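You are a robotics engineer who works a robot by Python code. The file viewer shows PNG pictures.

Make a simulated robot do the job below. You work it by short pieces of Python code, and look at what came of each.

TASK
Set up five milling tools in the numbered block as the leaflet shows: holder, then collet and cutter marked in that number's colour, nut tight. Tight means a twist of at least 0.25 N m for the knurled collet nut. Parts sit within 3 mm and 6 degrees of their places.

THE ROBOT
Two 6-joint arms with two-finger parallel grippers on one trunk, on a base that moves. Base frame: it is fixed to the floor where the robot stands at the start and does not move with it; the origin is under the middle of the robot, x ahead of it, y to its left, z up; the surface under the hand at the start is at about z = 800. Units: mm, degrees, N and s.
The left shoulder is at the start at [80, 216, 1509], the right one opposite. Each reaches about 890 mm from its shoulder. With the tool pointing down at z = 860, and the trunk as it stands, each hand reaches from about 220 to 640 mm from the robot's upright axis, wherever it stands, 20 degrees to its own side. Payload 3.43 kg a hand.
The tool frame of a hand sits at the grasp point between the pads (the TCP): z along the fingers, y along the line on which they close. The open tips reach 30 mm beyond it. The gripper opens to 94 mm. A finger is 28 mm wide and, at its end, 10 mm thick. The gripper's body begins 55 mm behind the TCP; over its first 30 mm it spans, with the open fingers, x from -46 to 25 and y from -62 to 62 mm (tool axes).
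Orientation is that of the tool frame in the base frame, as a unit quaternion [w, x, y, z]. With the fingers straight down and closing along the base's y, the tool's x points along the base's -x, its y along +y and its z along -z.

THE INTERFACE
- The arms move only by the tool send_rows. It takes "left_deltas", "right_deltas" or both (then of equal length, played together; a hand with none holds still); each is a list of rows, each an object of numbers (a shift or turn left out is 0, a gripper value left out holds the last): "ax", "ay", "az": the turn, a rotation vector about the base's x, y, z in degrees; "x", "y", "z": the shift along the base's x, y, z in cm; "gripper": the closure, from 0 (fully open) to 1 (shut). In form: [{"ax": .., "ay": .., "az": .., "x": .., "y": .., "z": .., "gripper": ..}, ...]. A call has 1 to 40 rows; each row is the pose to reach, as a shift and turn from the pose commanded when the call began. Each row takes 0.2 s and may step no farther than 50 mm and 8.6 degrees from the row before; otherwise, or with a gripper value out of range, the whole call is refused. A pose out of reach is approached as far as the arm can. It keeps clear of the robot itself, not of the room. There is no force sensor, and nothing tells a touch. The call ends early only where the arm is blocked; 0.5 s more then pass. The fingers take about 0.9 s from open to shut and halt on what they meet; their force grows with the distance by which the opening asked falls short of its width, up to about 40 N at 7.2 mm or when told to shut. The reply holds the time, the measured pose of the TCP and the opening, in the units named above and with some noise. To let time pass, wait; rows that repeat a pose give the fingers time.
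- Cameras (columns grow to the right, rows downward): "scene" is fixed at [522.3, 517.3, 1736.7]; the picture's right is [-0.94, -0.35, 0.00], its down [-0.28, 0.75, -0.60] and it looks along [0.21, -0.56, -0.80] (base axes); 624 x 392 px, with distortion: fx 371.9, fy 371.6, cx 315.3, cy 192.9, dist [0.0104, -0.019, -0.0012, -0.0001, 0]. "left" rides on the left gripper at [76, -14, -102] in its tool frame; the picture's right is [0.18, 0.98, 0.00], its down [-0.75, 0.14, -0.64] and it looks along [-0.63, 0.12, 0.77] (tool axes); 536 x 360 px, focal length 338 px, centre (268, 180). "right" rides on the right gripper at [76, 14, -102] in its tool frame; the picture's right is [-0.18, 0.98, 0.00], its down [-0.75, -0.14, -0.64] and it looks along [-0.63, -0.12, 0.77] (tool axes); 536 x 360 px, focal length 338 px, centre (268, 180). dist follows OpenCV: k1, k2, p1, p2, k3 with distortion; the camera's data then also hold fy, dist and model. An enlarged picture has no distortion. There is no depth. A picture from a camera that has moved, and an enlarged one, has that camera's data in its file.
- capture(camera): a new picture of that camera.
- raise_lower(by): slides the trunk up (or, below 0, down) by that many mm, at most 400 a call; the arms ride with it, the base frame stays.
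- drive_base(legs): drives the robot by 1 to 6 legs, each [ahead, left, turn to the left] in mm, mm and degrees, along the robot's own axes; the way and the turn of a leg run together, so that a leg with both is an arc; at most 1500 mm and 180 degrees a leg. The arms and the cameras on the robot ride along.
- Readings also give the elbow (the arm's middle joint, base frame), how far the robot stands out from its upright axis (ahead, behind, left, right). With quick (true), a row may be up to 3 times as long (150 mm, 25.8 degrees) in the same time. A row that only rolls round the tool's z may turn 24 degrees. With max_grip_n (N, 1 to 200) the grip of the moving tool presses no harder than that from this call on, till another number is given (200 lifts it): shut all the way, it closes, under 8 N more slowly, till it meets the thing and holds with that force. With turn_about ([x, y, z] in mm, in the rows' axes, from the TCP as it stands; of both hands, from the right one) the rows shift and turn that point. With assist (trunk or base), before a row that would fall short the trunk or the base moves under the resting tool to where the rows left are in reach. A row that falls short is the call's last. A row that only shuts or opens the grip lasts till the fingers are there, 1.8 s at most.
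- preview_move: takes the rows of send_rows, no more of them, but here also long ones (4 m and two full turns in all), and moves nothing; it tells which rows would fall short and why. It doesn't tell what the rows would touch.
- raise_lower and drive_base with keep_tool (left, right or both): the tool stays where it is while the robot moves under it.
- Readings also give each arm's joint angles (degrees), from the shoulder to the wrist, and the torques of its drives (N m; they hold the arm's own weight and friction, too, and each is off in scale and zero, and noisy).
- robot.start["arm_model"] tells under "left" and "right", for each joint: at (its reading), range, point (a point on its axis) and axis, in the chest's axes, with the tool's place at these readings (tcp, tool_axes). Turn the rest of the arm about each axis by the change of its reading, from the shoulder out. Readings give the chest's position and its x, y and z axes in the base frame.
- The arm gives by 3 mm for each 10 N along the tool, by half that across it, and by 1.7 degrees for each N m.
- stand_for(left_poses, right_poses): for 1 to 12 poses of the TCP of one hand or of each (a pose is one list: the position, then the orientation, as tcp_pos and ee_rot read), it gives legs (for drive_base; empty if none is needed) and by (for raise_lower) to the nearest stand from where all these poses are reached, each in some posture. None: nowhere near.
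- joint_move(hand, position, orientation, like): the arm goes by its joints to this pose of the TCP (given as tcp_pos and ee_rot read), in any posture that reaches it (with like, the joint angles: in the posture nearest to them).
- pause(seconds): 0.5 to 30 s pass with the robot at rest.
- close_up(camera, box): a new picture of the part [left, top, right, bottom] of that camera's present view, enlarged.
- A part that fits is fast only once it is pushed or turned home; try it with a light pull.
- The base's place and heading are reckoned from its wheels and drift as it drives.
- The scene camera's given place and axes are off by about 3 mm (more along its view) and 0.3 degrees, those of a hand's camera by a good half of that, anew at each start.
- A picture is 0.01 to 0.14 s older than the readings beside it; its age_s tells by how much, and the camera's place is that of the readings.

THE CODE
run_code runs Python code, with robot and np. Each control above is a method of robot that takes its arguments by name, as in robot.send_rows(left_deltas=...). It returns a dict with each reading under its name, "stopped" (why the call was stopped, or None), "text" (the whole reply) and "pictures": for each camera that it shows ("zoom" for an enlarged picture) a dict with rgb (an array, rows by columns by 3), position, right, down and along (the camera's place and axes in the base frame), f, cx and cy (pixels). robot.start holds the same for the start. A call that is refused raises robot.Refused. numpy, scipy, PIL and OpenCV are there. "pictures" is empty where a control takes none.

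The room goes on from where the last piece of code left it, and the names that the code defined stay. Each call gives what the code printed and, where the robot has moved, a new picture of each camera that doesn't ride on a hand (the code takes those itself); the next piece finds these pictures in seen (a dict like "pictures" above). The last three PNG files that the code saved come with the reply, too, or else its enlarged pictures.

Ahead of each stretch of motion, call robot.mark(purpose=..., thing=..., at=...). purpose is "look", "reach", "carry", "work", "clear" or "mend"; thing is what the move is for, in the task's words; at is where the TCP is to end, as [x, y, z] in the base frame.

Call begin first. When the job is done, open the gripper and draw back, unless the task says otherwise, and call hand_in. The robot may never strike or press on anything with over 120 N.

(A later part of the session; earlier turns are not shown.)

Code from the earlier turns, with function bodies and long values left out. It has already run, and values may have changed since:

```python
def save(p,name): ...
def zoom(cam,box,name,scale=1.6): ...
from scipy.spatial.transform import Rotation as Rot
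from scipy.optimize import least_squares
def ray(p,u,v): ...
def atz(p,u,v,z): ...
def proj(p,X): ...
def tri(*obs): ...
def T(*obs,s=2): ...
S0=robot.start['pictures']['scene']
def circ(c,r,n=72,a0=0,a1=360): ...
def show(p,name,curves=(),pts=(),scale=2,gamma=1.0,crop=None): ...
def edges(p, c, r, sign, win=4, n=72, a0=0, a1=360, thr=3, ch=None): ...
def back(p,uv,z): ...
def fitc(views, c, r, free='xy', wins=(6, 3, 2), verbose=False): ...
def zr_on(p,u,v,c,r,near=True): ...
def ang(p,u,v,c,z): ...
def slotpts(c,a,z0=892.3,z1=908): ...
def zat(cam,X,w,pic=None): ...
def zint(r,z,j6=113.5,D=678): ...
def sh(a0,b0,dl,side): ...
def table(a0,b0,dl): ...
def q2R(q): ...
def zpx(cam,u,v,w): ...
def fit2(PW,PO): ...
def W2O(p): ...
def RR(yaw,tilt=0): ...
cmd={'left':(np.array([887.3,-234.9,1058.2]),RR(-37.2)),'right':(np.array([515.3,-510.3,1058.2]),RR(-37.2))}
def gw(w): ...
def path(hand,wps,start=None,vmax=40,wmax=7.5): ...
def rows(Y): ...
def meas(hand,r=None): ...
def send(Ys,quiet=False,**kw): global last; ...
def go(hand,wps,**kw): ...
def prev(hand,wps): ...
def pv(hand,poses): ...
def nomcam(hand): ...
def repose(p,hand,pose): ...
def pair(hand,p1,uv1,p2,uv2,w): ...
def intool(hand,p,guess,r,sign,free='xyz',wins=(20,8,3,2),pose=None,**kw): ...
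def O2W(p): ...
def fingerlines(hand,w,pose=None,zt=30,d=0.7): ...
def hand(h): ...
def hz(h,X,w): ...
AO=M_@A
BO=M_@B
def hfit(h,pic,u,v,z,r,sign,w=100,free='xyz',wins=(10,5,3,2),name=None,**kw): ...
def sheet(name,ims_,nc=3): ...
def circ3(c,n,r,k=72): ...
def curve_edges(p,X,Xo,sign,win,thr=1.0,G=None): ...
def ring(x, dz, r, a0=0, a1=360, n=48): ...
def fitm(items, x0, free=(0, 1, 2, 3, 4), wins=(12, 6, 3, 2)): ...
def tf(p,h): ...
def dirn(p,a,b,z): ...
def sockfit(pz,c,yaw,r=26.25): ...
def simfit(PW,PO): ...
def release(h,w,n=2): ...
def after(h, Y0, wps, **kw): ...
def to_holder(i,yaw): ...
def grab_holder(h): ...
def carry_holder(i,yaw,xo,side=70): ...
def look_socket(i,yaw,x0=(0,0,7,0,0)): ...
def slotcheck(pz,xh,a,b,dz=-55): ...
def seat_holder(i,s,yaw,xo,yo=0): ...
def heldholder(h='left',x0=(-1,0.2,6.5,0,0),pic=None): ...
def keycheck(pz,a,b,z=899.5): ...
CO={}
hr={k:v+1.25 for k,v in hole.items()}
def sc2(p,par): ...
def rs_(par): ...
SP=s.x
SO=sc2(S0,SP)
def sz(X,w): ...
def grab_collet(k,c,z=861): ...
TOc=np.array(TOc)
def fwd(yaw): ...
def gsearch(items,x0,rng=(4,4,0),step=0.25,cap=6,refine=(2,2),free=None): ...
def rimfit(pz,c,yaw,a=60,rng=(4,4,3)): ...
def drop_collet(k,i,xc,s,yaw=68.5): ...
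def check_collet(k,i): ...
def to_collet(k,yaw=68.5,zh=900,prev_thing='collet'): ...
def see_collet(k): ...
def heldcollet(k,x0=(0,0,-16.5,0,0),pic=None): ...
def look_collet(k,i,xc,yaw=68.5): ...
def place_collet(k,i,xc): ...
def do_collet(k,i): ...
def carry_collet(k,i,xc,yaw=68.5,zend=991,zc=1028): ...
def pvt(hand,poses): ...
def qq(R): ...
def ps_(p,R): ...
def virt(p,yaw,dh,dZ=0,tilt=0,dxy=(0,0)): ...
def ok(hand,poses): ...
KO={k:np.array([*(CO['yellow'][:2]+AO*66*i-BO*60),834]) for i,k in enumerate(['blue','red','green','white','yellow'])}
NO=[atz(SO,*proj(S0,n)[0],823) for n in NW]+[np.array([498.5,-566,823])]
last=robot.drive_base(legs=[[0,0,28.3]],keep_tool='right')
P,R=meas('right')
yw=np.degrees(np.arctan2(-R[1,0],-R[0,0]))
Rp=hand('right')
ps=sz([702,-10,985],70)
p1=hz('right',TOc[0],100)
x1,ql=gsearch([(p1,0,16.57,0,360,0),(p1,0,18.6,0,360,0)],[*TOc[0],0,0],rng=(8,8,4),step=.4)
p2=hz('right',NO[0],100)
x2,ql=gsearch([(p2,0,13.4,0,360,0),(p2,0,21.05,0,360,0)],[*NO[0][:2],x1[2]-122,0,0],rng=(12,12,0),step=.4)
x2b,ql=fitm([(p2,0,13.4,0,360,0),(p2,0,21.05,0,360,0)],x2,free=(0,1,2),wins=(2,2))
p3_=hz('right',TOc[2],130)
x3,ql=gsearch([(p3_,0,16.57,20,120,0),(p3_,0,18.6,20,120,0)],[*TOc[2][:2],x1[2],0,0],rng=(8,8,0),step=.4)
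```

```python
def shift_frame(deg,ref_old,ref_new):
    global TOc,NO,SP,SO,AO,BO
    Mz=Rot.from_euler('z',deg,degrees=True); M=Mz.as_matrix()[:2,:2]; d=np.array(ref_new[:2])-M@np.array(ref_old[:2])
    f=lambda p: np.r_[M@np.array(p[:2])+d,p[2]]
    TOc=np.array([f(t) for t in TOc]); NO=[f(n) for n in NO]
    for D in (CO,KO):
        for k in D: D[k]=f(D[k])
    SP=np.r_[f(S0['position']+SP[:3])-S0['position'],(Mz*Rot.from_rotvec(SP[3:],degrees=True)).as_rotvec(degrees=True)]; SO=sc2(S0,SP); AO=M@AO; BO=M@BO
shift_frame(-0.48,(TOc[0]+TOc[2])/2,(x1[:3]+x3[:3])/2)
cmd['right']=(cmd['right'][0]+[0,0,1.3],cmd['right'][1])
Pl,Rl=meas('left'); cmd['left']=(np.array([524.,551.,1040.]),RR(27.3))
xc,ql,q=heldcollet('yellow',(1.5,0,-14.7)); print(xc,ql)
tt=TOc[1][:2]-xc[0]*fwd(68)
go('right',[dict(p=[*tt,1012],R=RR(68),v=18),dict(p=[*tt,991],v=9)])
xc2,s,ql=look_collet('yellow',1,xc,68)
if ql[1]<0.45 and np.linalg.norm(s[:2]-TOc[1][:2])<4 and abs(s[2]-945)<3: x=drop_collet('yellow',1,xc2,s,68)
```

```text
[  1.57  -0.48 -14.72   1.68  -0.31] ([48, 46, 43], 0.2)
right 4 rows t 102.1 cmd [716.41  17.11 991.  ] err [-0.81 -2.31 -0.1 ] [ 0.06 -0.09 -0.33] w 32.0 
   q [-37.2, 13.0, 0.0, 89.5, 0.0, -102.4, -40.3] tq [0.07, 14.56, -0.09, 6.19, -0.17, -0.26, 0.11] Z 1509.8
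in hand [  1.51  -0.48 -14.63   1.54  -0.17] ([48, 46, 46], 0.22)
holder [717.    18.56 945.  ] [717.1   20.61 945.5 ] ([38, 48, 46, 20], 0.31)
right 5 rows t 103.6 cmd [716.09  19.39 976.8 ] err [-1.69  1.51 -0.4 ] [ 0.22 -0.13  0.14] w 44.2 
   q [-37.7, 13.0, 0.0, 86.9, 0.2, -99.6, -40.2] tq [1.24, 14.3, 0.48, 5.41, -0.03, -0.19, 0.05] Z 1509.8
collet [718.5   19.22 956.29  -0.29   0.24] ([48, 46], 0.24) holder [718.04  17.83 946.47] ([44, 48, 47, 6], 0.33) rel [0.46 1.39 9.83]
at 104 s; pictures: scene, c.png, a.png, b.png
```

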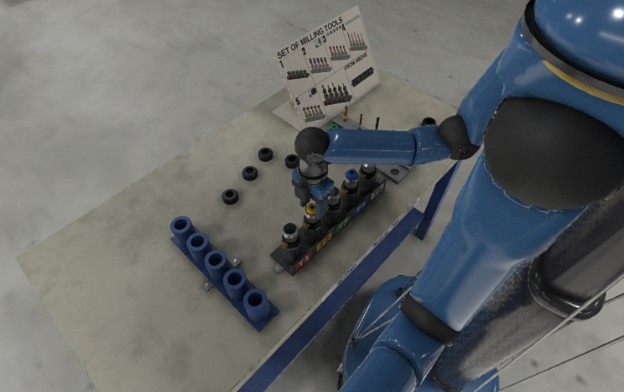

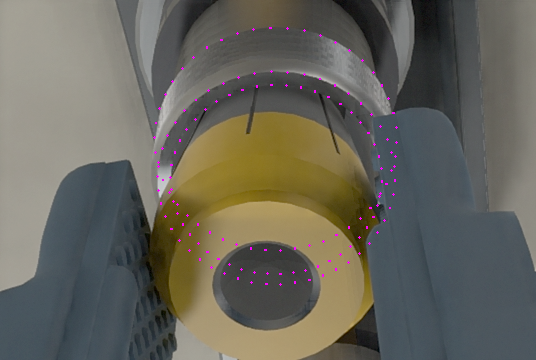

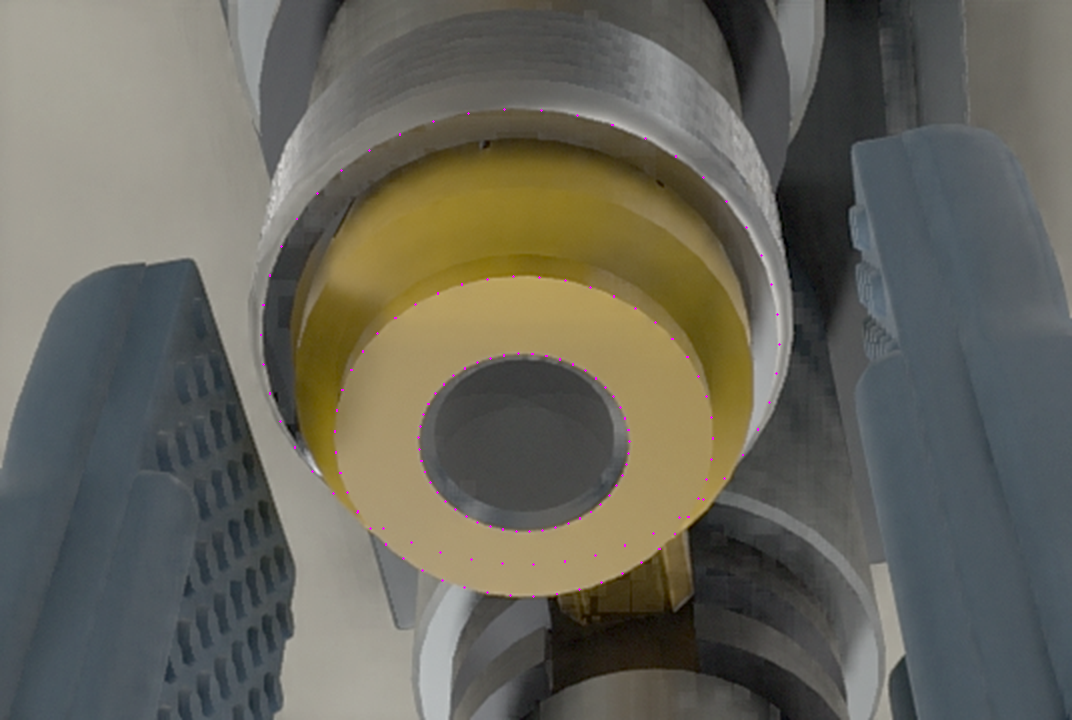

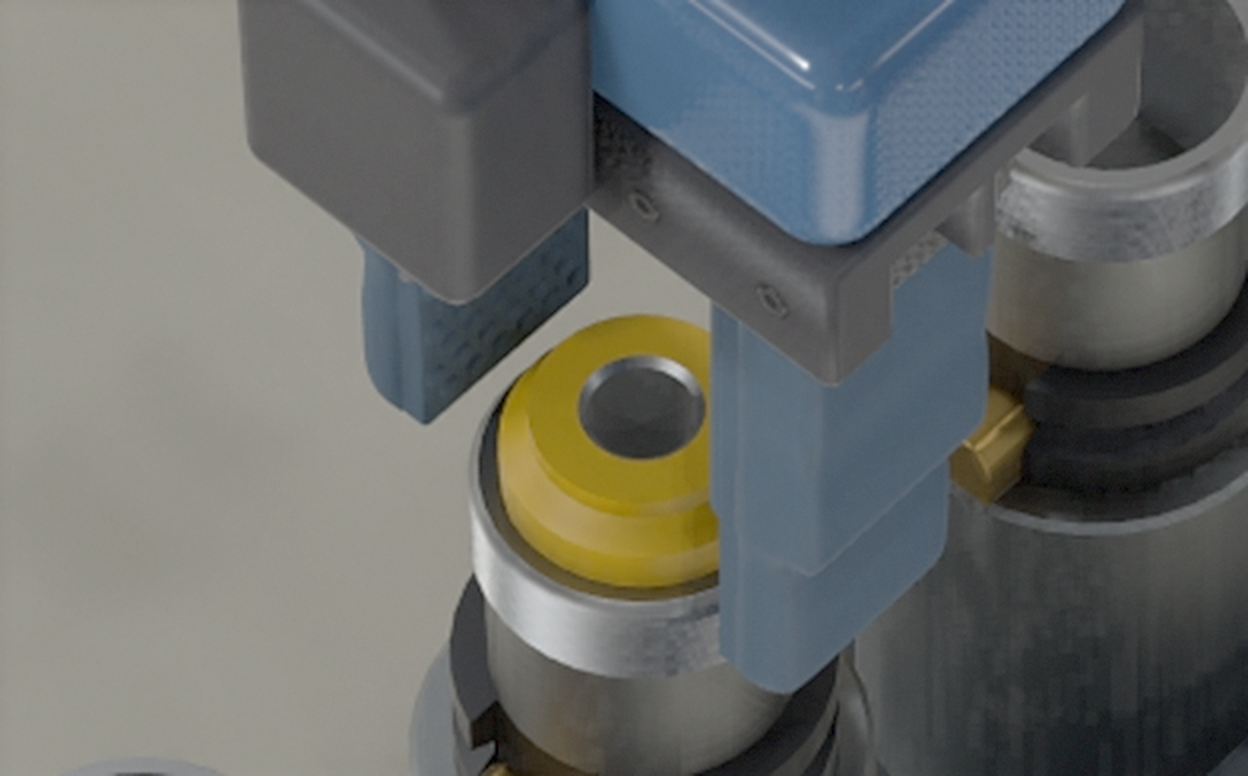

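```python
print(pvt('right',[([*CO['green'][:2],900],RR(68)),([*CO['green'][:2],860],RR(68))]))
print(pvt('right',[([*TOc[0][:2],1030],RR(68)),([*TOc[0][:2],975],RR(68))]))
x=do_collet('red',0)
```

```text
every row is in reach
every row is in reach
right 15 rows t 107.0 cmd [ 736.54 -369.3   900.  ] err [-0.74  0.7  -1.8 ] [-0.06  0.09 -0.26] w 45.0 
   q [14.4, 15.6, 0.0, 69.0, -0.1, -84.8, -92.5] tq [0.3, 14.41, 0.23, 5.87, -0.11, -0.22, 0.1] Z 1509.8
red pred [ 736.54 -369.3   845.  ] seen [ 738.58 -369.09  847.88] ([48, 46], 0.24)
right 5 rows t 108.6 cmd [ 738.58 -369.09  863.88] err [-0.58  2.19 -1.98] [ 0.16 -0.03  0.31] w 31.9 
   q [14.2, 17.9, 0.0, 59.1, 0.3, -77.0, -92.8] tq [0.29, 15.17, 0.29, 5.43, 0.03, 0.02, 0.11] Z 1509.8
in hand [ -1.49  -0.53 -16.64   1.54   0.07] ([48, 45, 44], 0.21)
right 20 rows t 113.0 cmd [748.87  93.9  991.  ] err [ 2.23  1.1  -1.1 ] [ 0.22 -0.12  0.31] w 31.8 
   q [-43.5, 24.8, 0.0, 72.0, 0.1, -96.5, -35.1] tq [0.67, 17.97, 0.07, 6.51, -0.04, -0.15, 0.06] Z 1509.8
in hand [ -1.45  -0.47 -16.6    1.53  -0.15] ([48, 46, 45], 0.17)
holder [748.33  92.52 945.  ] [746.74  91.03 946.51] ([46, 48, 38, 7], 0.24)
right 5 rows t 114.4 cmd [746.84  92.56 977.81] err [ 1.16  2.44 -1.61] [0.19 0.13 0.31] w 43.5 
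   q [-43.4, 24.5, 0.0, 70.0, 0.2, -94.5, -35.1] tq [0.57, 18.32, 0.04, 5.23, -0.07, -0.21, 0.09] Z 1509.8
collet [747.89  92.14 956.8   -0.15  -0.14] ([48, 44], 0.32) holder [747.81  92.17 945.48] ([48, 48, 40, 5], 0.45) rel [ 0.08 -0.04 11.33]
at 114 s; pictures: scene, c.png, a.png, b.png
```

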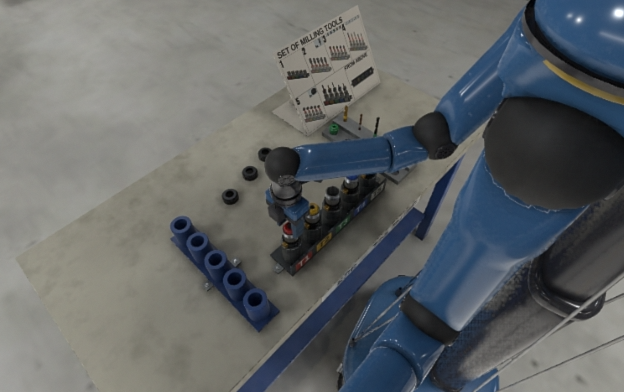

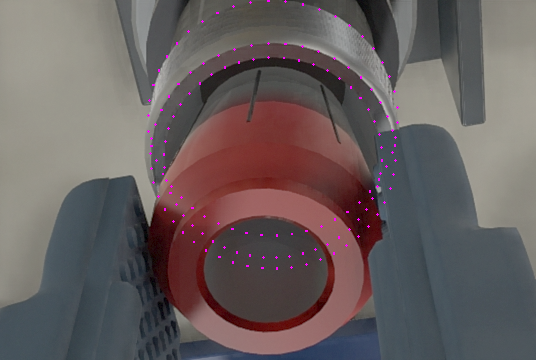

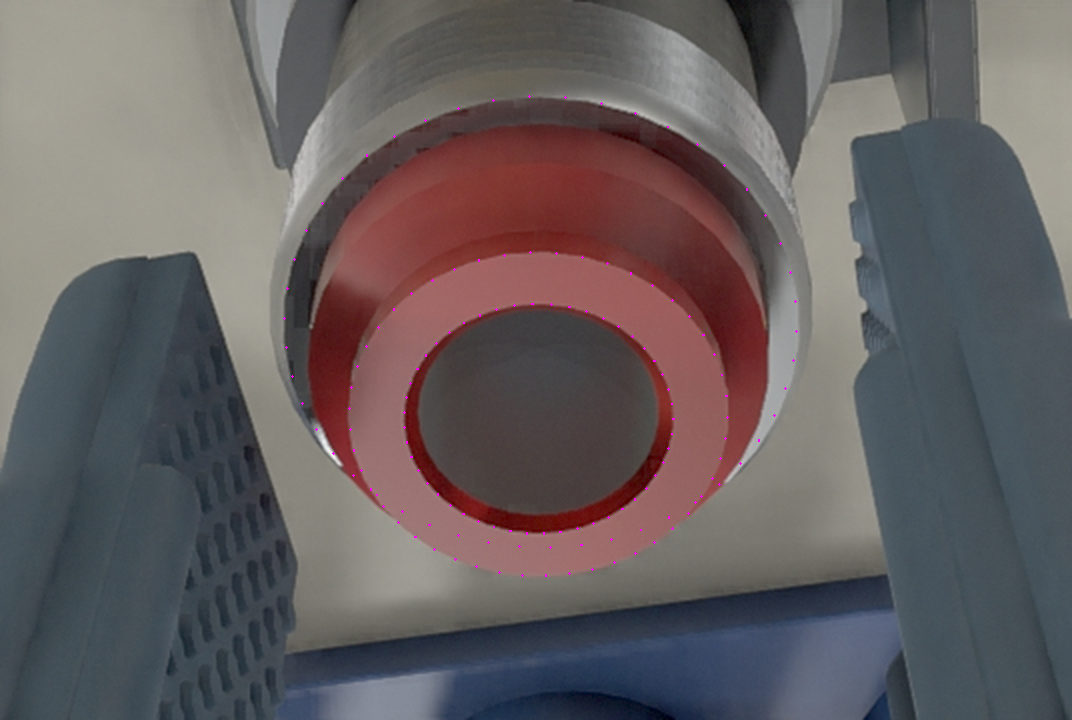

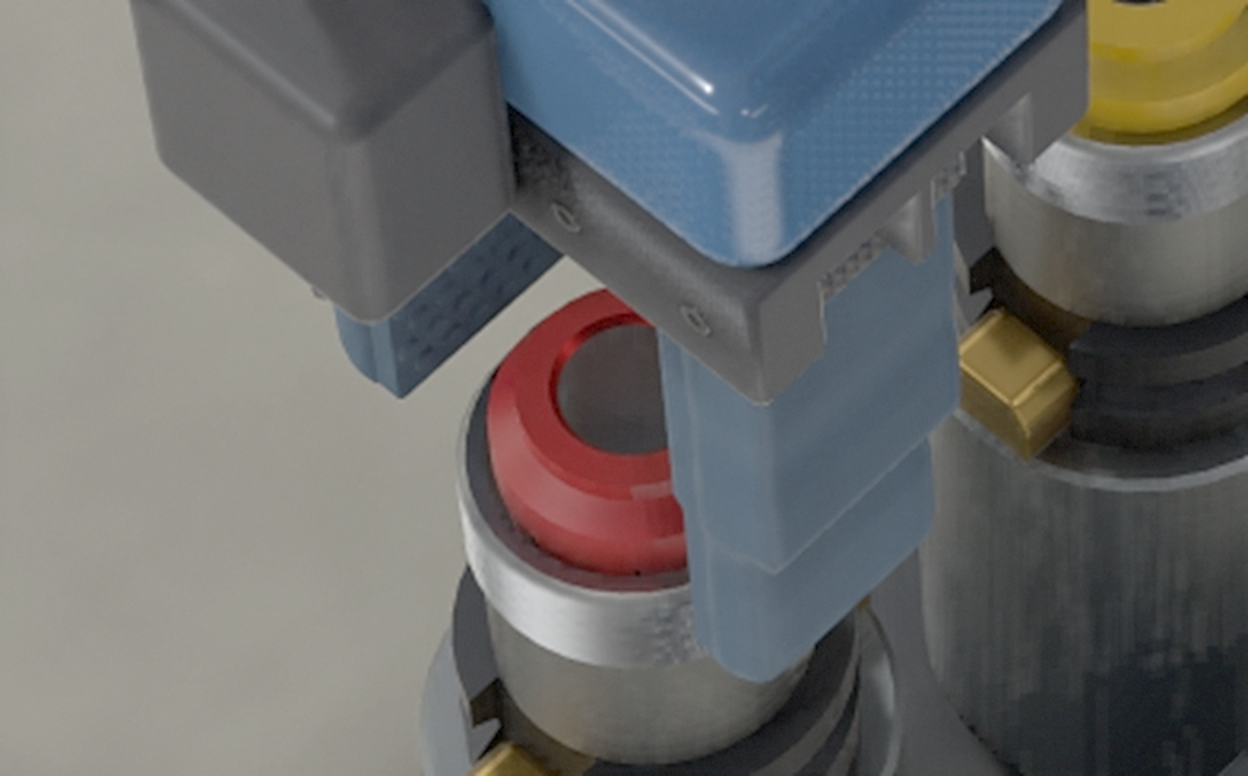

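```python
def do_collet(k,i):
    c=to_collet(k)
    if np.linalg.norm(c[:2]-CO[k][:2])>5 or abs(c[2]-845)>4: print('check'); return
    xc=grab_collet(k,c,min(c[2]+16,862.5))
    if not 30<last['right_gripper_width']<34: print('check grip'); return
    return place_collet(k,i,xc)
x=do_collet('green',2)
```

```text
right 18 rows t 118.5 cmd [ 797.55 -394.72  900.  ] err [ 2.05 -1.28 -1.1 ] [ 0.06 -0.09  0.15] w 45.3 
   q [14.3, 30.0, 0.0, 46.6, 0.1, -76.6, -92.8] tq [0.56, 18.18, -0.02, 5.08, -0.11, -0.25, 0.09] Z 1509.8
green pred [ 797.55 -394.72  845.  ] seen [ 796.82 -392.71  846.86] ([48, 43], 0.22)
right 5 rows t 120.2 cmd [ 796.82 -392.71  862.5 ] err [-0.12 -0.99  0.3 ] [-0.09 -0.06  0.15] w 32.0 
   q [14.2, 34.6, 0.0, 31.2, 0.0, -65.7, -92.7] tq [0.73, 17.17, 0.24, 3.96, -0.08, -0.52, 0.09] Z 1509.8
in hand [  0.35   0.01 -16.09  -1.53   0.11] ([48, 46, 48], 0.16)
right 17 rows t 124.1 cmd [686.29 -55.5  991.  ] err [ 0.51  0.9  -0.8 ] [0.   0.   0.15] w 31.9 
   q [-29.9, 4.3, 0.0, 100.7, 0.0, -105.0, -48.6] tq [0.22, 11.62, 0.31, 6.02, -0.15, -0.06, 0.14] Z 1509.8
in hand [  0.44  -0.   -16.21  -1.41  -0.12] ([47, 45, 46], 0.21)
holder [686.41 -55.18 945.  ] [686.36 -55.64 945.59] ([44, 48, 47, 12], 0.23)
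right 5 rows t 125.6 cmd [686.2  -56.05 976.89] err [ 0.4   2.05 -0.29] [0.   0.   0.15] w 43.9 
   q [-29.9, 4.1, 0.0, 98.4, 0.0, -102.4, -48.6] tq [0.5, 11.27, 0.34, 5.85, -0.1, -0.2, 0.07] Z 1509.8
collet [687.02 -55.47 955.86   0.08   0.14] ([46, 45], 0.24) holder [686.39 -56.17 945.5 ] ([41, 48, 38, 5], 0.27) rel [ 0.63  0.7  10.36]
at 126 s; pictures: scene, c.png, a.png, b.png
```

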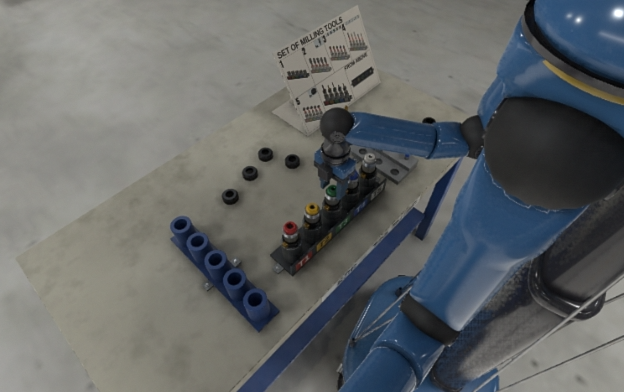

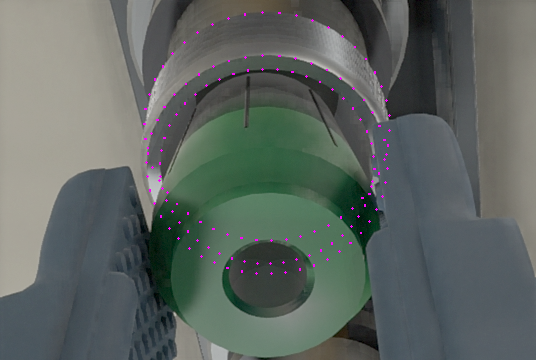

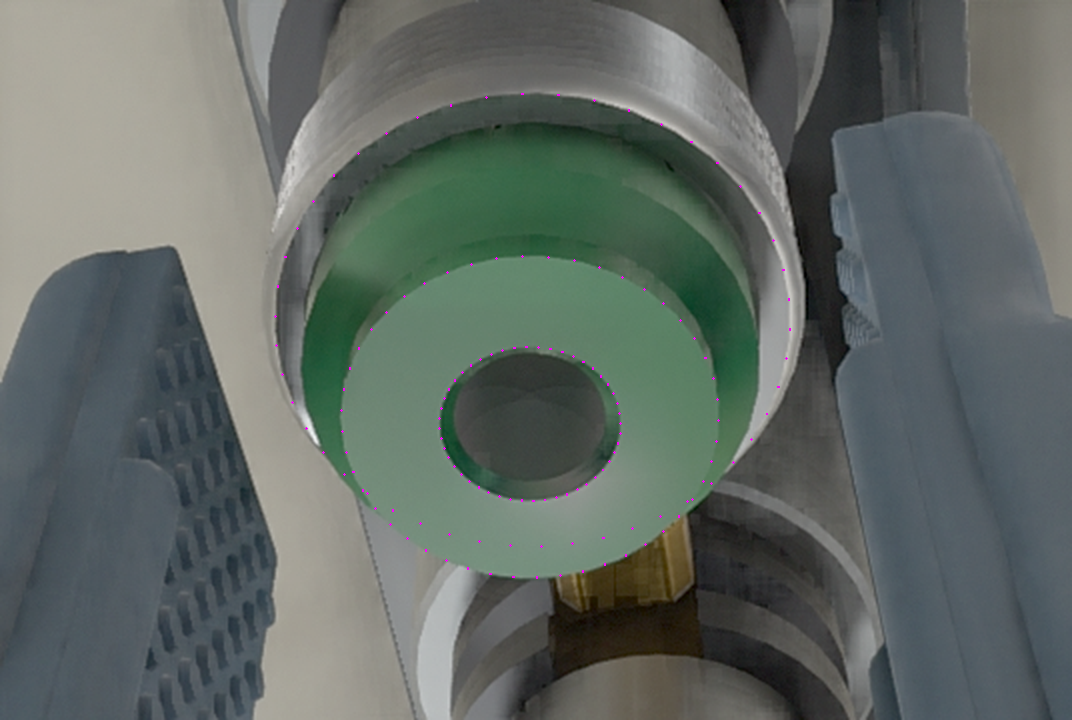

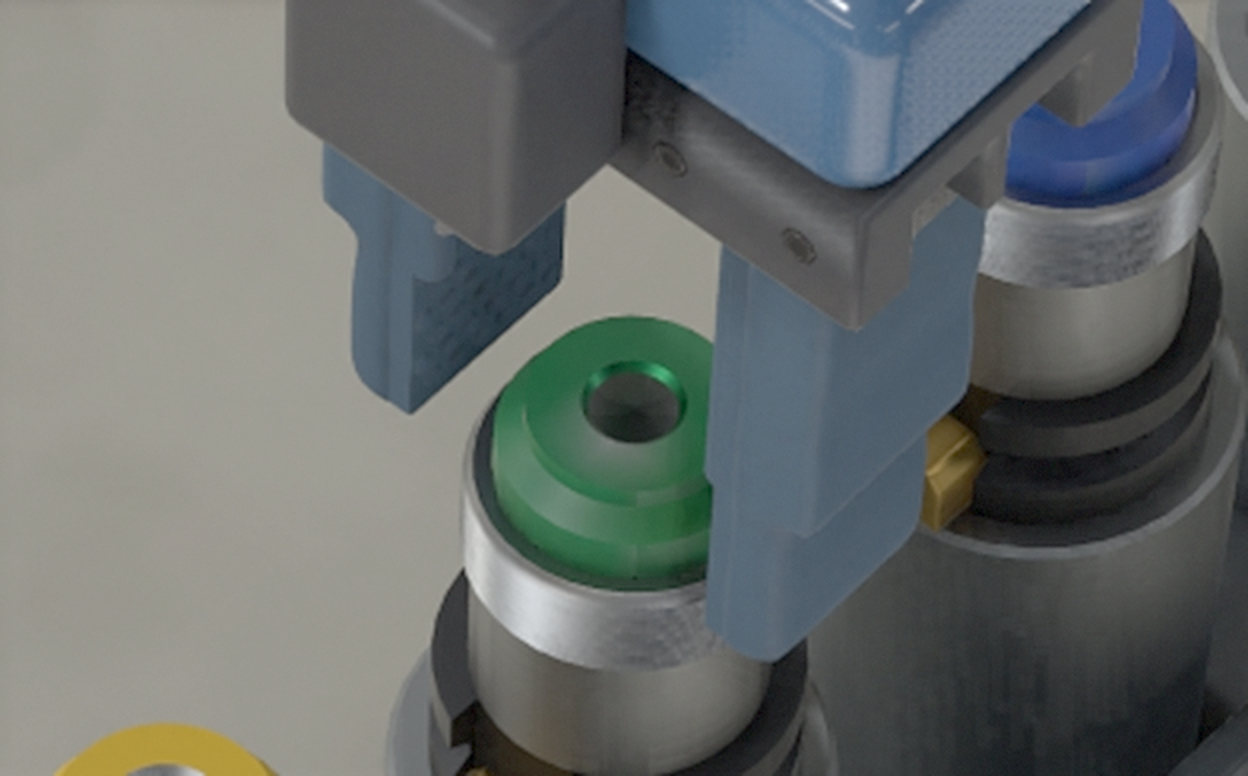

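```python
KR={'red':8,'yellow':6,'green':5,'blue':7,'white':4}; KT={'red':909.5,'yellow':903,'green':925.5,'blue':886,'white':901}
def to_cutter(k,yaw=5,zup=1002):
    P=cmd['right'][0]; c=KO[k]; d=c[:2]-P[:2]; L=np.linalg.norm(d); zh=KT[k]+40
    robot.mark(purpose='reach',thing=k+' cutter',at=[float(c[0]),float(c[1]),876])
    w=[dict(p=[P[0],P[1],zup],v=22)] if zup>P[2] else []
    go('right',w+[dict(p=[*(c[:2]-d/L*10),max(zh+22,985)],R=RR(yaw),g=gw(2*KR[k]+16),v=38),dict(p=[*c[:2],zh],v=13)])
    pz=hz('right',c+[0,0,30],170); ps=sz(c+[0,0,35],60)
    cs=[circ(c,KR[k]+.5,36),circ(c+[0,0,10],KR[k],36),circ(c+[0,0,22],KR[k],36),circ([*c[:2],KT[k]],KR[k],36)]
    show(pz,'a.png',cs,gamma=.6); show(ps,'b.png',cs,gamma=.6); return pz,ps
pz,ps=to_cutter('red')
```

```text
right 13 rows t 128.9 cmd [ 592.4  -373.03  949.5 ] err [-1.5   2.83 -0.6 ] [-0.1  -0.35 -0.07] w 32.0 
   q [25.5, -5.7, 0.0, 104.0, 0.1, -98.0, -40.3] tq [0.45, 7.7, -0.03, 6.27, -0.14, -0.15, 0.13] Z 1509.8
at 129 s; pictures: scene, a.png, b.png
```

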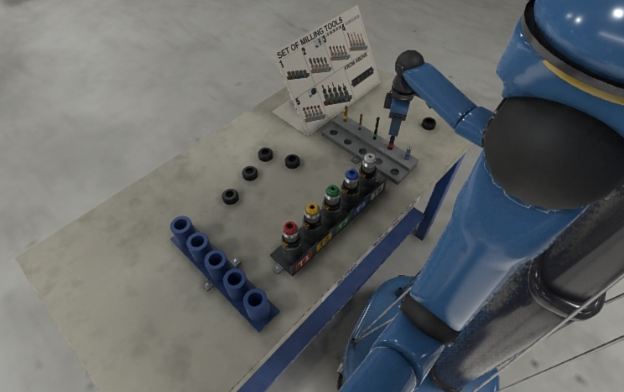

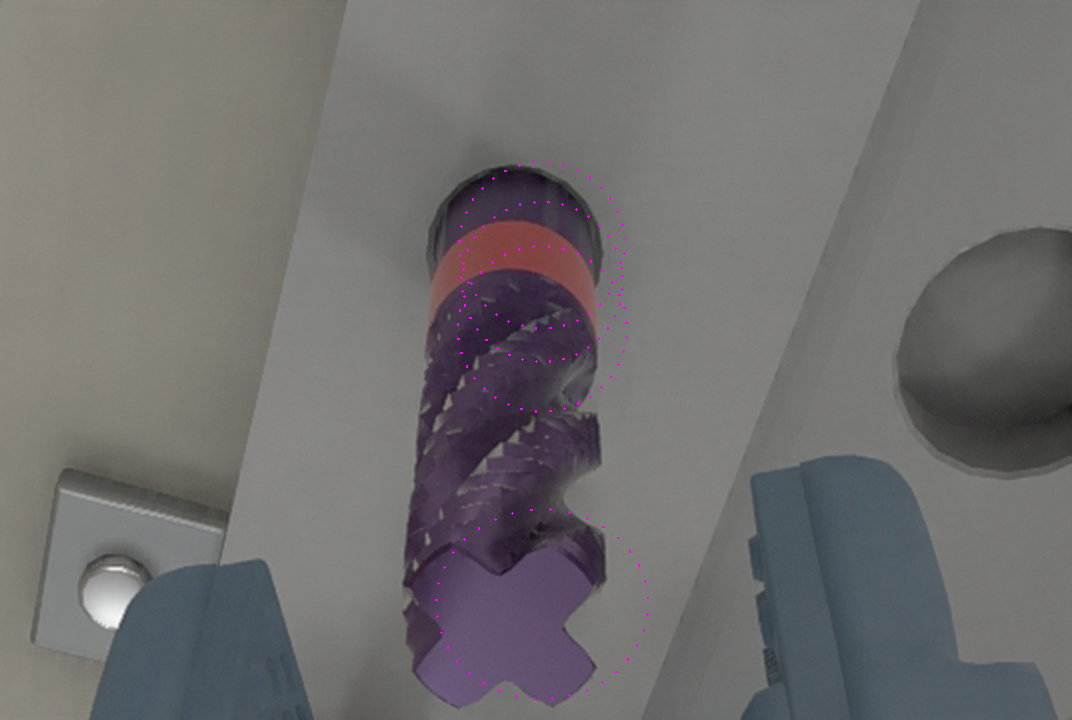

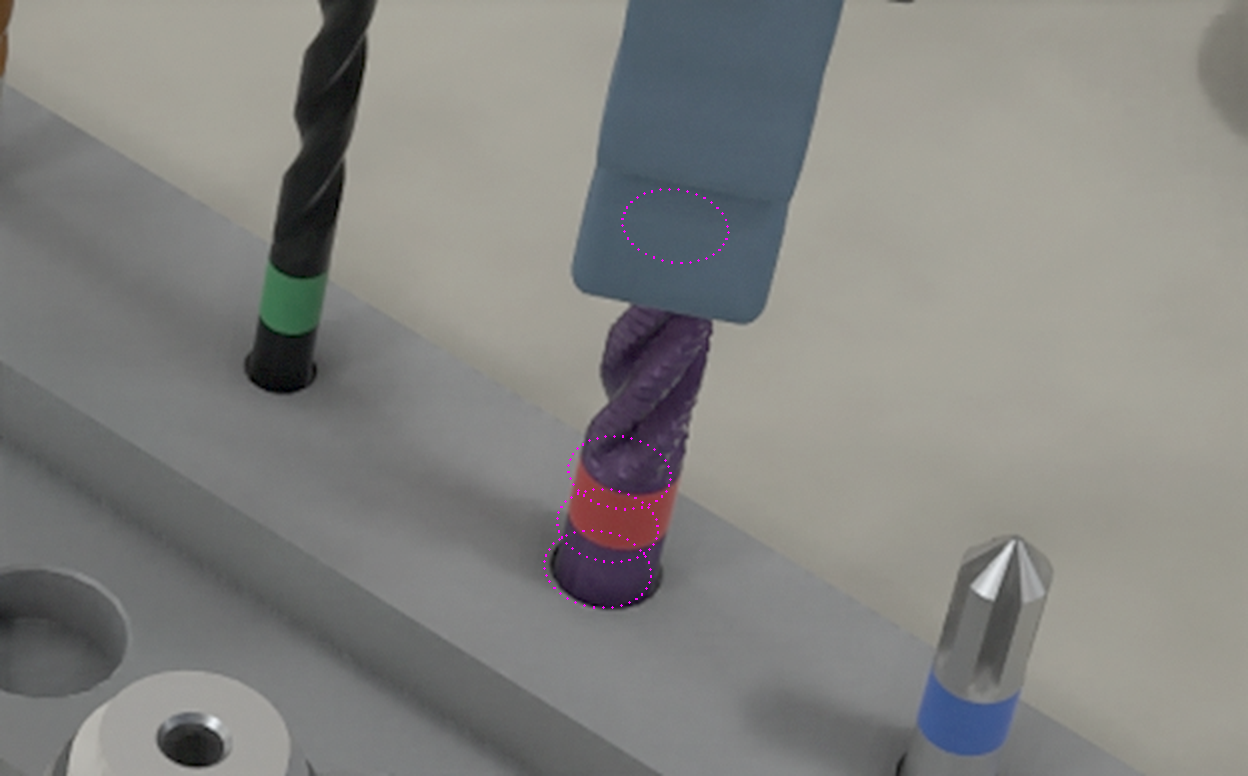

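```python
def cutfit(k,pz,yaw=5):
    a0,a1=yaw+180-85,yaw+180+70
    it=[(pz,0,KR[k]+.7,a0,a1,0),(pz,13,KR[k],a0,a1,0),(pz,25,KR[k],a0,a1,0)]
    x,ql=gsearch(it,[*KO[k],0,0],rng=(5,5,0)); return x,ql,it
x,ql,it=cutfit('red',pz); print(x,ql)
for dz,r in((0,8.7),(13,8),(25,8)):
    print(fitc([(pz,0,dict(a0=100,a1=255,thr=1))],x[:3]+[0,0,dz],r,'xyr',wins=(4,3,2)))
print(atz(pz,505/2,622/2,909.5))
xs,ql=gsearch([(ps,0,8.7,20,180,0),(ps,13,8,20,180,0),(ps,25,8,20,180,0)],[*KO['red'],0,0],rng=(4,4,0)); print(xs,ql)
show(pz,'a.png',[ring(x,0,8.7),ring(x,13,8),ring(x,25,8),ring(x,75.5,8)],gamma=.6); show(ps,'b.png',[ring(xs,0,8.7),ring(xs,13,8),ring(xs,25,8)],gamma=.6)
```

```text
[ 592.87 -375.99  834.      0.      0.  ] ([39, 48, 48], 0.8)
(array([ 593.01, -375.94,  834.  ,    9.09]), (72, 0.03))
(array([ 593.08, -375.96,  847.  ,    8.19]), (72, 0.01))
(array([ 593.16, -376.01,  859.  ,    8.08]), (72, 0.01))
[ 593.37 -375.96  909.5 ]
[ 591.06 -373.38  834.      0.      0.  ] ([48, 46, 48], 0.21)
at 129 s; pictures: a.png, b.png
```

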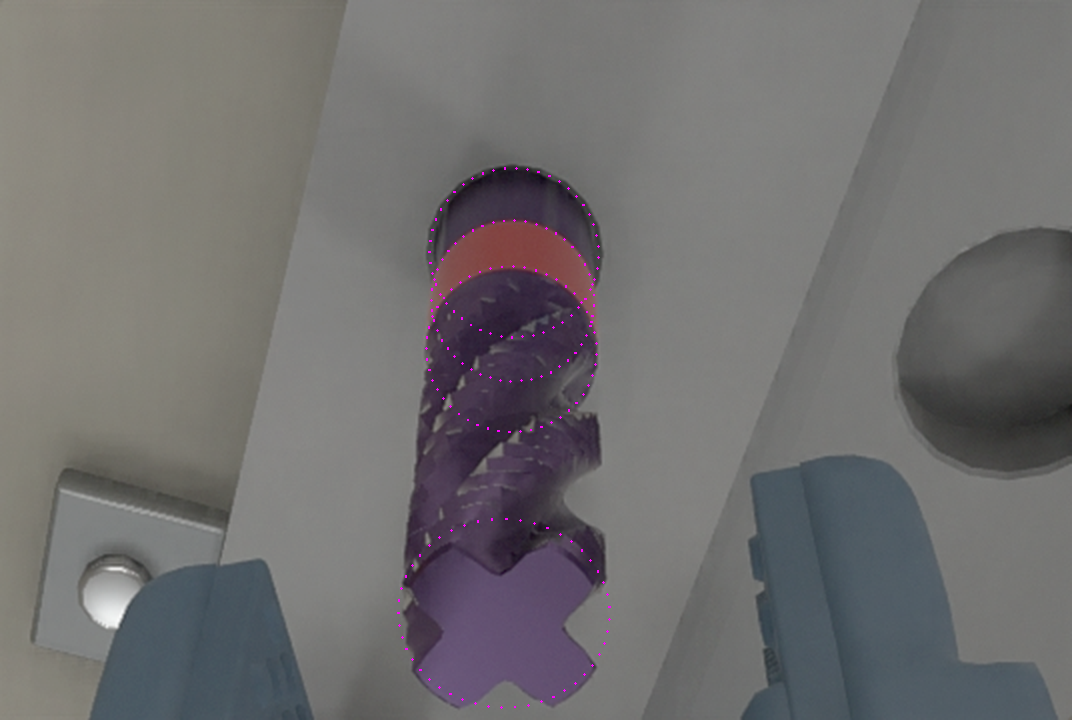

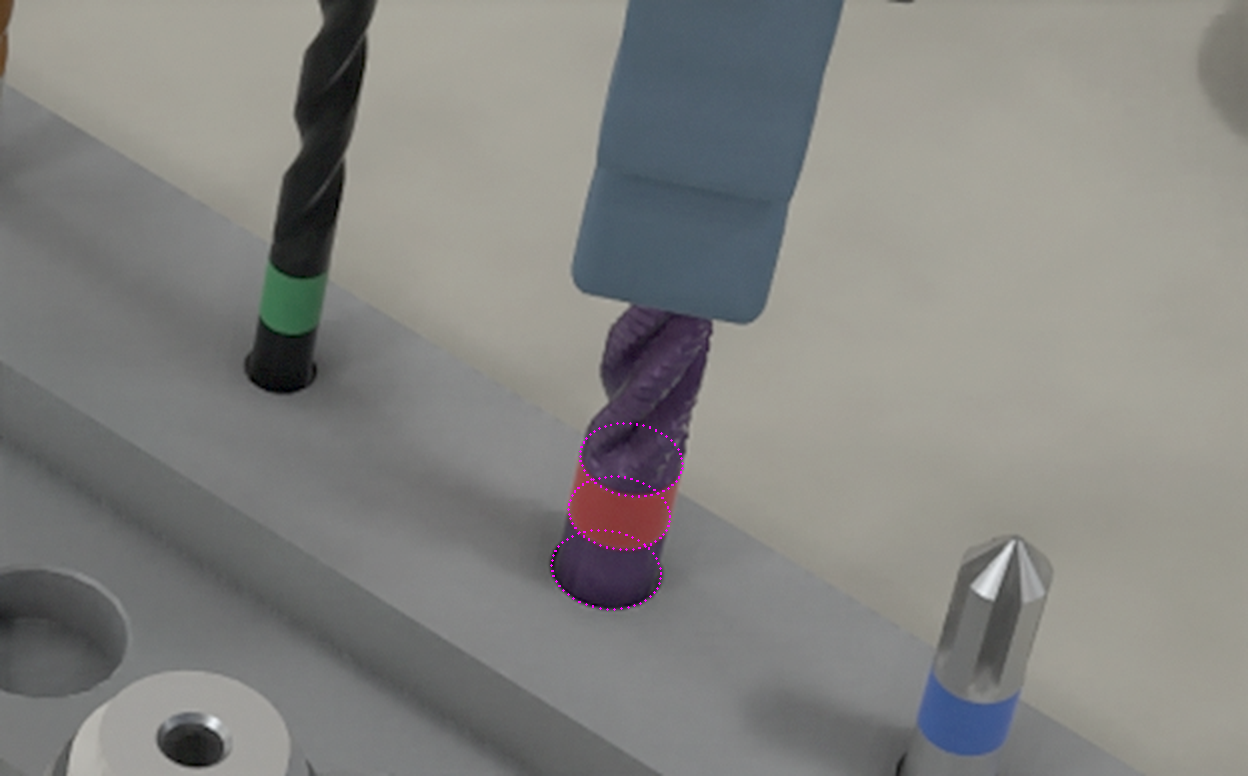

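```python
def bandfit(k,x0=None,rng=(5,5,0),zb=None):
    P=cmd['right'][0]; q=tf(zpx('right',268,100,200),'right')
    zb=859-P[2] if zb is None else zb
    it=[(q,-12,KR[k]+.1,115,245,0),(q,0,KR[k]+.1,115,245,0)]
    x,ql=gsearch(it,x0 if x0 is not None else [0,0,zb,0,0],rng=rng); return x,ql,q
c=np.array([592.2,-374.6])
go('right',[dict(p=[*c,915],v=14),dict(p=[*c,876],v=14,g=gw(26))])
x,ql,q=bandfit('red'); print(x,ql); show(q,'a.png',[ring(x,0,8.1),ring(x,-12,8.1),ring(x,-25,9)],gamma=.6)
```

```text
right 5 rows t 130.5 cmd [ 592.2 -374.6  876. ] err [1.8 1.2 0.3] [ 0.   -0.11 -0.07] w 26.0 
   q [25.8, -4.2, 0.0, 89.5, 0.1, -85.2, -40.5] tq [0.56, 8.09, 0.54, 5.62, -0.08, -0.18, 0.11] Z 1509.8
[ -0.73  -0.49 -17.     0.     0.  ] ([48, 48], 0.38)
at 131 s; pictures: scene, a.png
```

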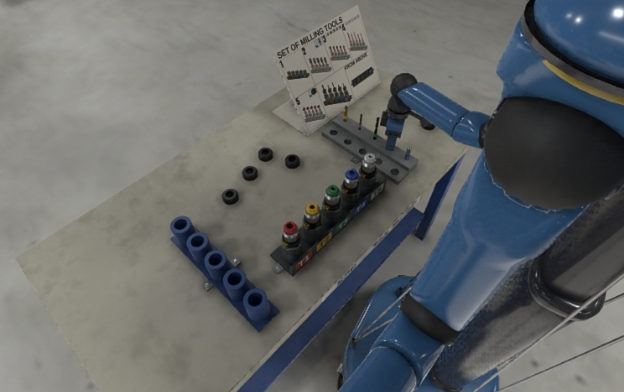

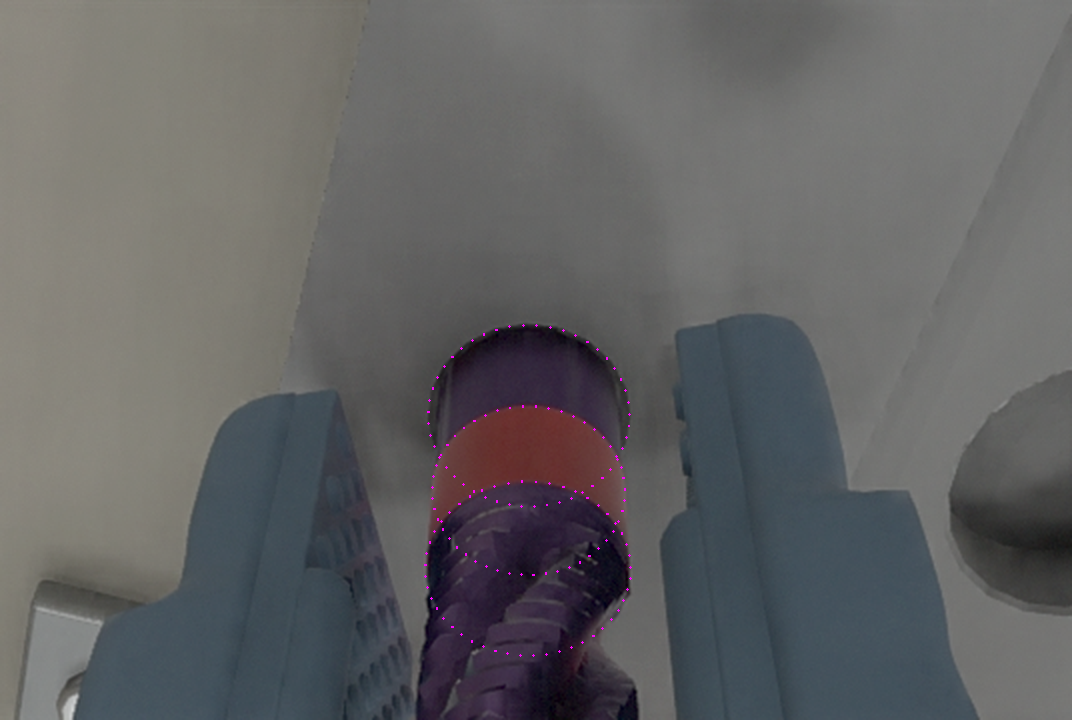

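```python
def shut(h,**kw):
    Y=np.zeros((1,7)); Y[:,6]=1; return send({h:Y},**kw)
shut('right')
xb,ql,q=bandfit('red',x0=x,rng=(3,2,0)); print(xb,ql)
def carry_cutter(k,i,xb,yaw=5,zend=1036,ztop=1039,off=45):
    P=cmd['right'][0]; tt=TOc[i][:2]-xb[0]*fwd(yaw)-xb[1]*fwd(yaw+90)
    robot.mark(purpose='carry',thing=k+' cutter',at=[float(tt[0]),float(tt[1]),995])
    m=tt+off*AO-off*BO; d=m-P[:2]; e=d/np.linalg.norm(d)
    w=[dict(p=[P[0],P[1],915],v=13),dict(p=[P[0],P[1],965],v=30),dict(p=[*(P[:2]+e*50),ztop-6],v=36),dict(p=[*m,ztop],R=RR(yaw),v=36),dict(p=[*tt,ztop],v=16)]
    if zend<ztop: w.append(dict(p=[*tt,zend],v=4))
    print(pvt('right',[(x['p'],RR(yaw)) for x in w])); go('right',w)
def views(i,z=960):
    return hz('right',[*TOc[i][:2],z+5],110),sz([*TOc[i][:2],z+5],45)
carry_cutter('red',0,xb,zend=1039)
pz,ps=views(0); show(pz,'a.png',gamma=.6); show(ps,'b.png',gamma=.6)
```

```text
right 1 rows t 131.3 cmd [ 592.2 -374.6  876. ] err [1.8 1.3 0.1] [-0.1  -0.23 -0.07] w 15.4 
   q [25.7, -4.2, 0.0, 89.5, 0.1, -85.1, -40.5] tq [0.7, 8.15, 0.09, 5.66, 0.01, -0.24, 0.06] Z 1509.8
[ -0.69  -0.23 -17.     0.     0.  ] ([48, 45], 0.42)
every row is in reach
right 20 rows t 135.7 cmd [ 748.99   92.81 1039.  ] err [ 0.41  1.39 -1.3 ] [-0.1  -0.23 -0.07] w 15.4 
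   q [-43.5, 25.2, 0.0, 80.1, -0.2, -105.0, 28.7] tq [0.86, 18.23, 0.34, 5.59, -0.02, -0.21, 0.04] Z 1509.8
at 136 s; pictures: scene, a.png, b.png
```

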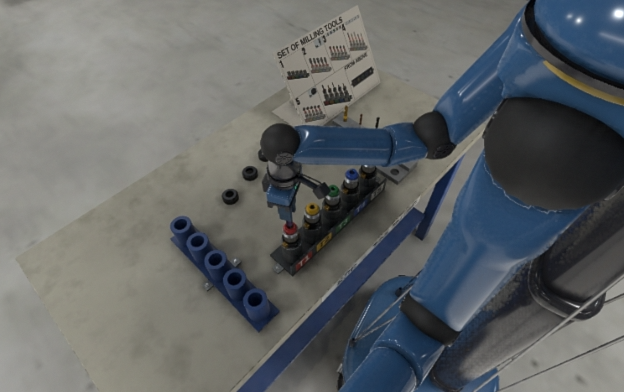

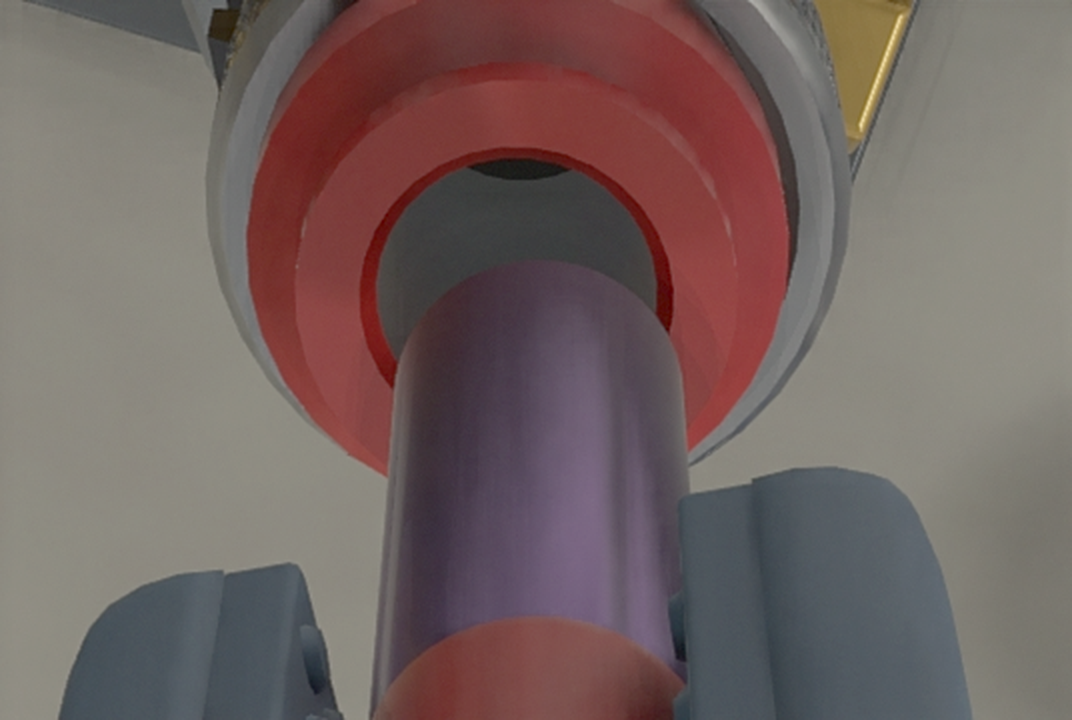

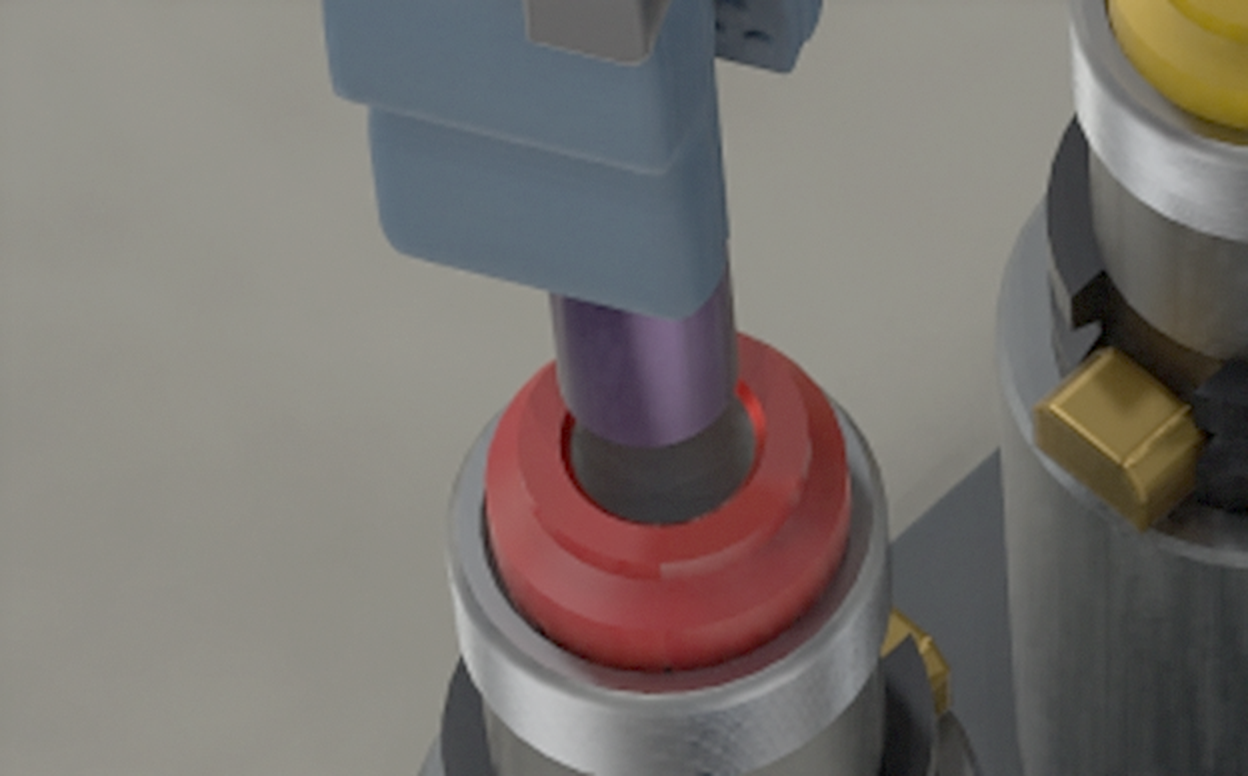

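```python
ZC=955.7
def azto(p,X): d=np.array(p['position'])-X; return np.degrees(np.arctan2(d[1],d[0]))
def align(k,i,pz,ps,zb,draw=True):
    c0=np.array([*TOc[i][:2],ZC]); pics=[]; its=[]
    for p in (pz,ps):
        a=azto(p,c0)
        x,ql=gsearch([(p,0,hr[k],a-80,a+80,0),(p,0,13,a-80,a+80,0),(p,-6,16.5,a-70,a+70,0)],[*c0,0,0],rng=(5,5,0),refine=(3,2))
        x,ql=fitm([(p,0,hr[k],a-85,a+85,0),(p,0,13,a-85,a+85,0)],x,free=(0,1),wins=(2,2))
        q=dict(p); q['position']=p['position']-(x[:3]-c0); pics.append(q); its.append((q,0,KR[k],a-75,a+75,0)); print('  collet',x[:2]-c0[:2],ql)
        # silhouette of the shank
    def sil(q,x,n=14):
        a=np.radians(azto(q,x)); D=np.linalg.norm((q['position']-x)[:2]); b=np.arccos(KR[k]/D)
        return [np.c_[np.full(n,x[0]+KR[k]*np.cos(a+s*b)),np.full(n,x[1]+KR[k]*np.sin(a+s*b)),np.linspace(x[2]+1,x[2]+11,n)] for s in(-1,1)]
    x,ql=gsearch(its,[*c0[:2],zb,0,0],rng=(4,4,5),step=.2,refine=(2,2))
    # refine with the silhouettes, too
    X=x[:3].copy()
    for win in (3,2):
        def curves(X): 
            o=[]
            for q,it in zip(pics,its):
                o.append((q,circ(X,KR[k],30,it[3],it[4]),circ(X,KR[k]+.5,30,it[3],it[4])))
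                for c in sil(q,X): o.append((q,c,c+np.r_[(c[0]-X)[:2]*.05,0]))
            return o
        Dd=[curve_edges(q,c,co,0,win) for q,c,co in curves(X)]
        f=lambda y: np.concatenate([((proj(q,c)[I]-E)*N).sum(1) for (q,c,co),(I,E,N) in zip(curves(y),Dd)])
        s=least_squares(f,X,loss='cauchy',f_scale=.7); X=s.x
    print('  arcs',x[:3]-c0,ql,' with sides',X-c0,[len(d[0]) for d in Dd],np.median(abs(s.fun)).round(2))
    if draw: sheet('a.png',[show(q,None,[circ(c0,hr[k],36),circ(X,KR[k],36)]+sil(q,X),scale=1.4,gamma=.6) for q in pics],2)
    return X-c0
off=align('red',0,pz,ps,968)
```

```text
collet [ 0.1  -1.39] ([48, 41], 0.19)
  collet [-0.1  -1.66] ([44, 41], 0.23)
  arcs [-0.01  1.4  13.61] ([48, 45], 0.22)  with sides [-0.06  1.38 13.66] [30, 14, 14, 30, 13, 13] 0.39
at 136 s; pictures: a.png
```

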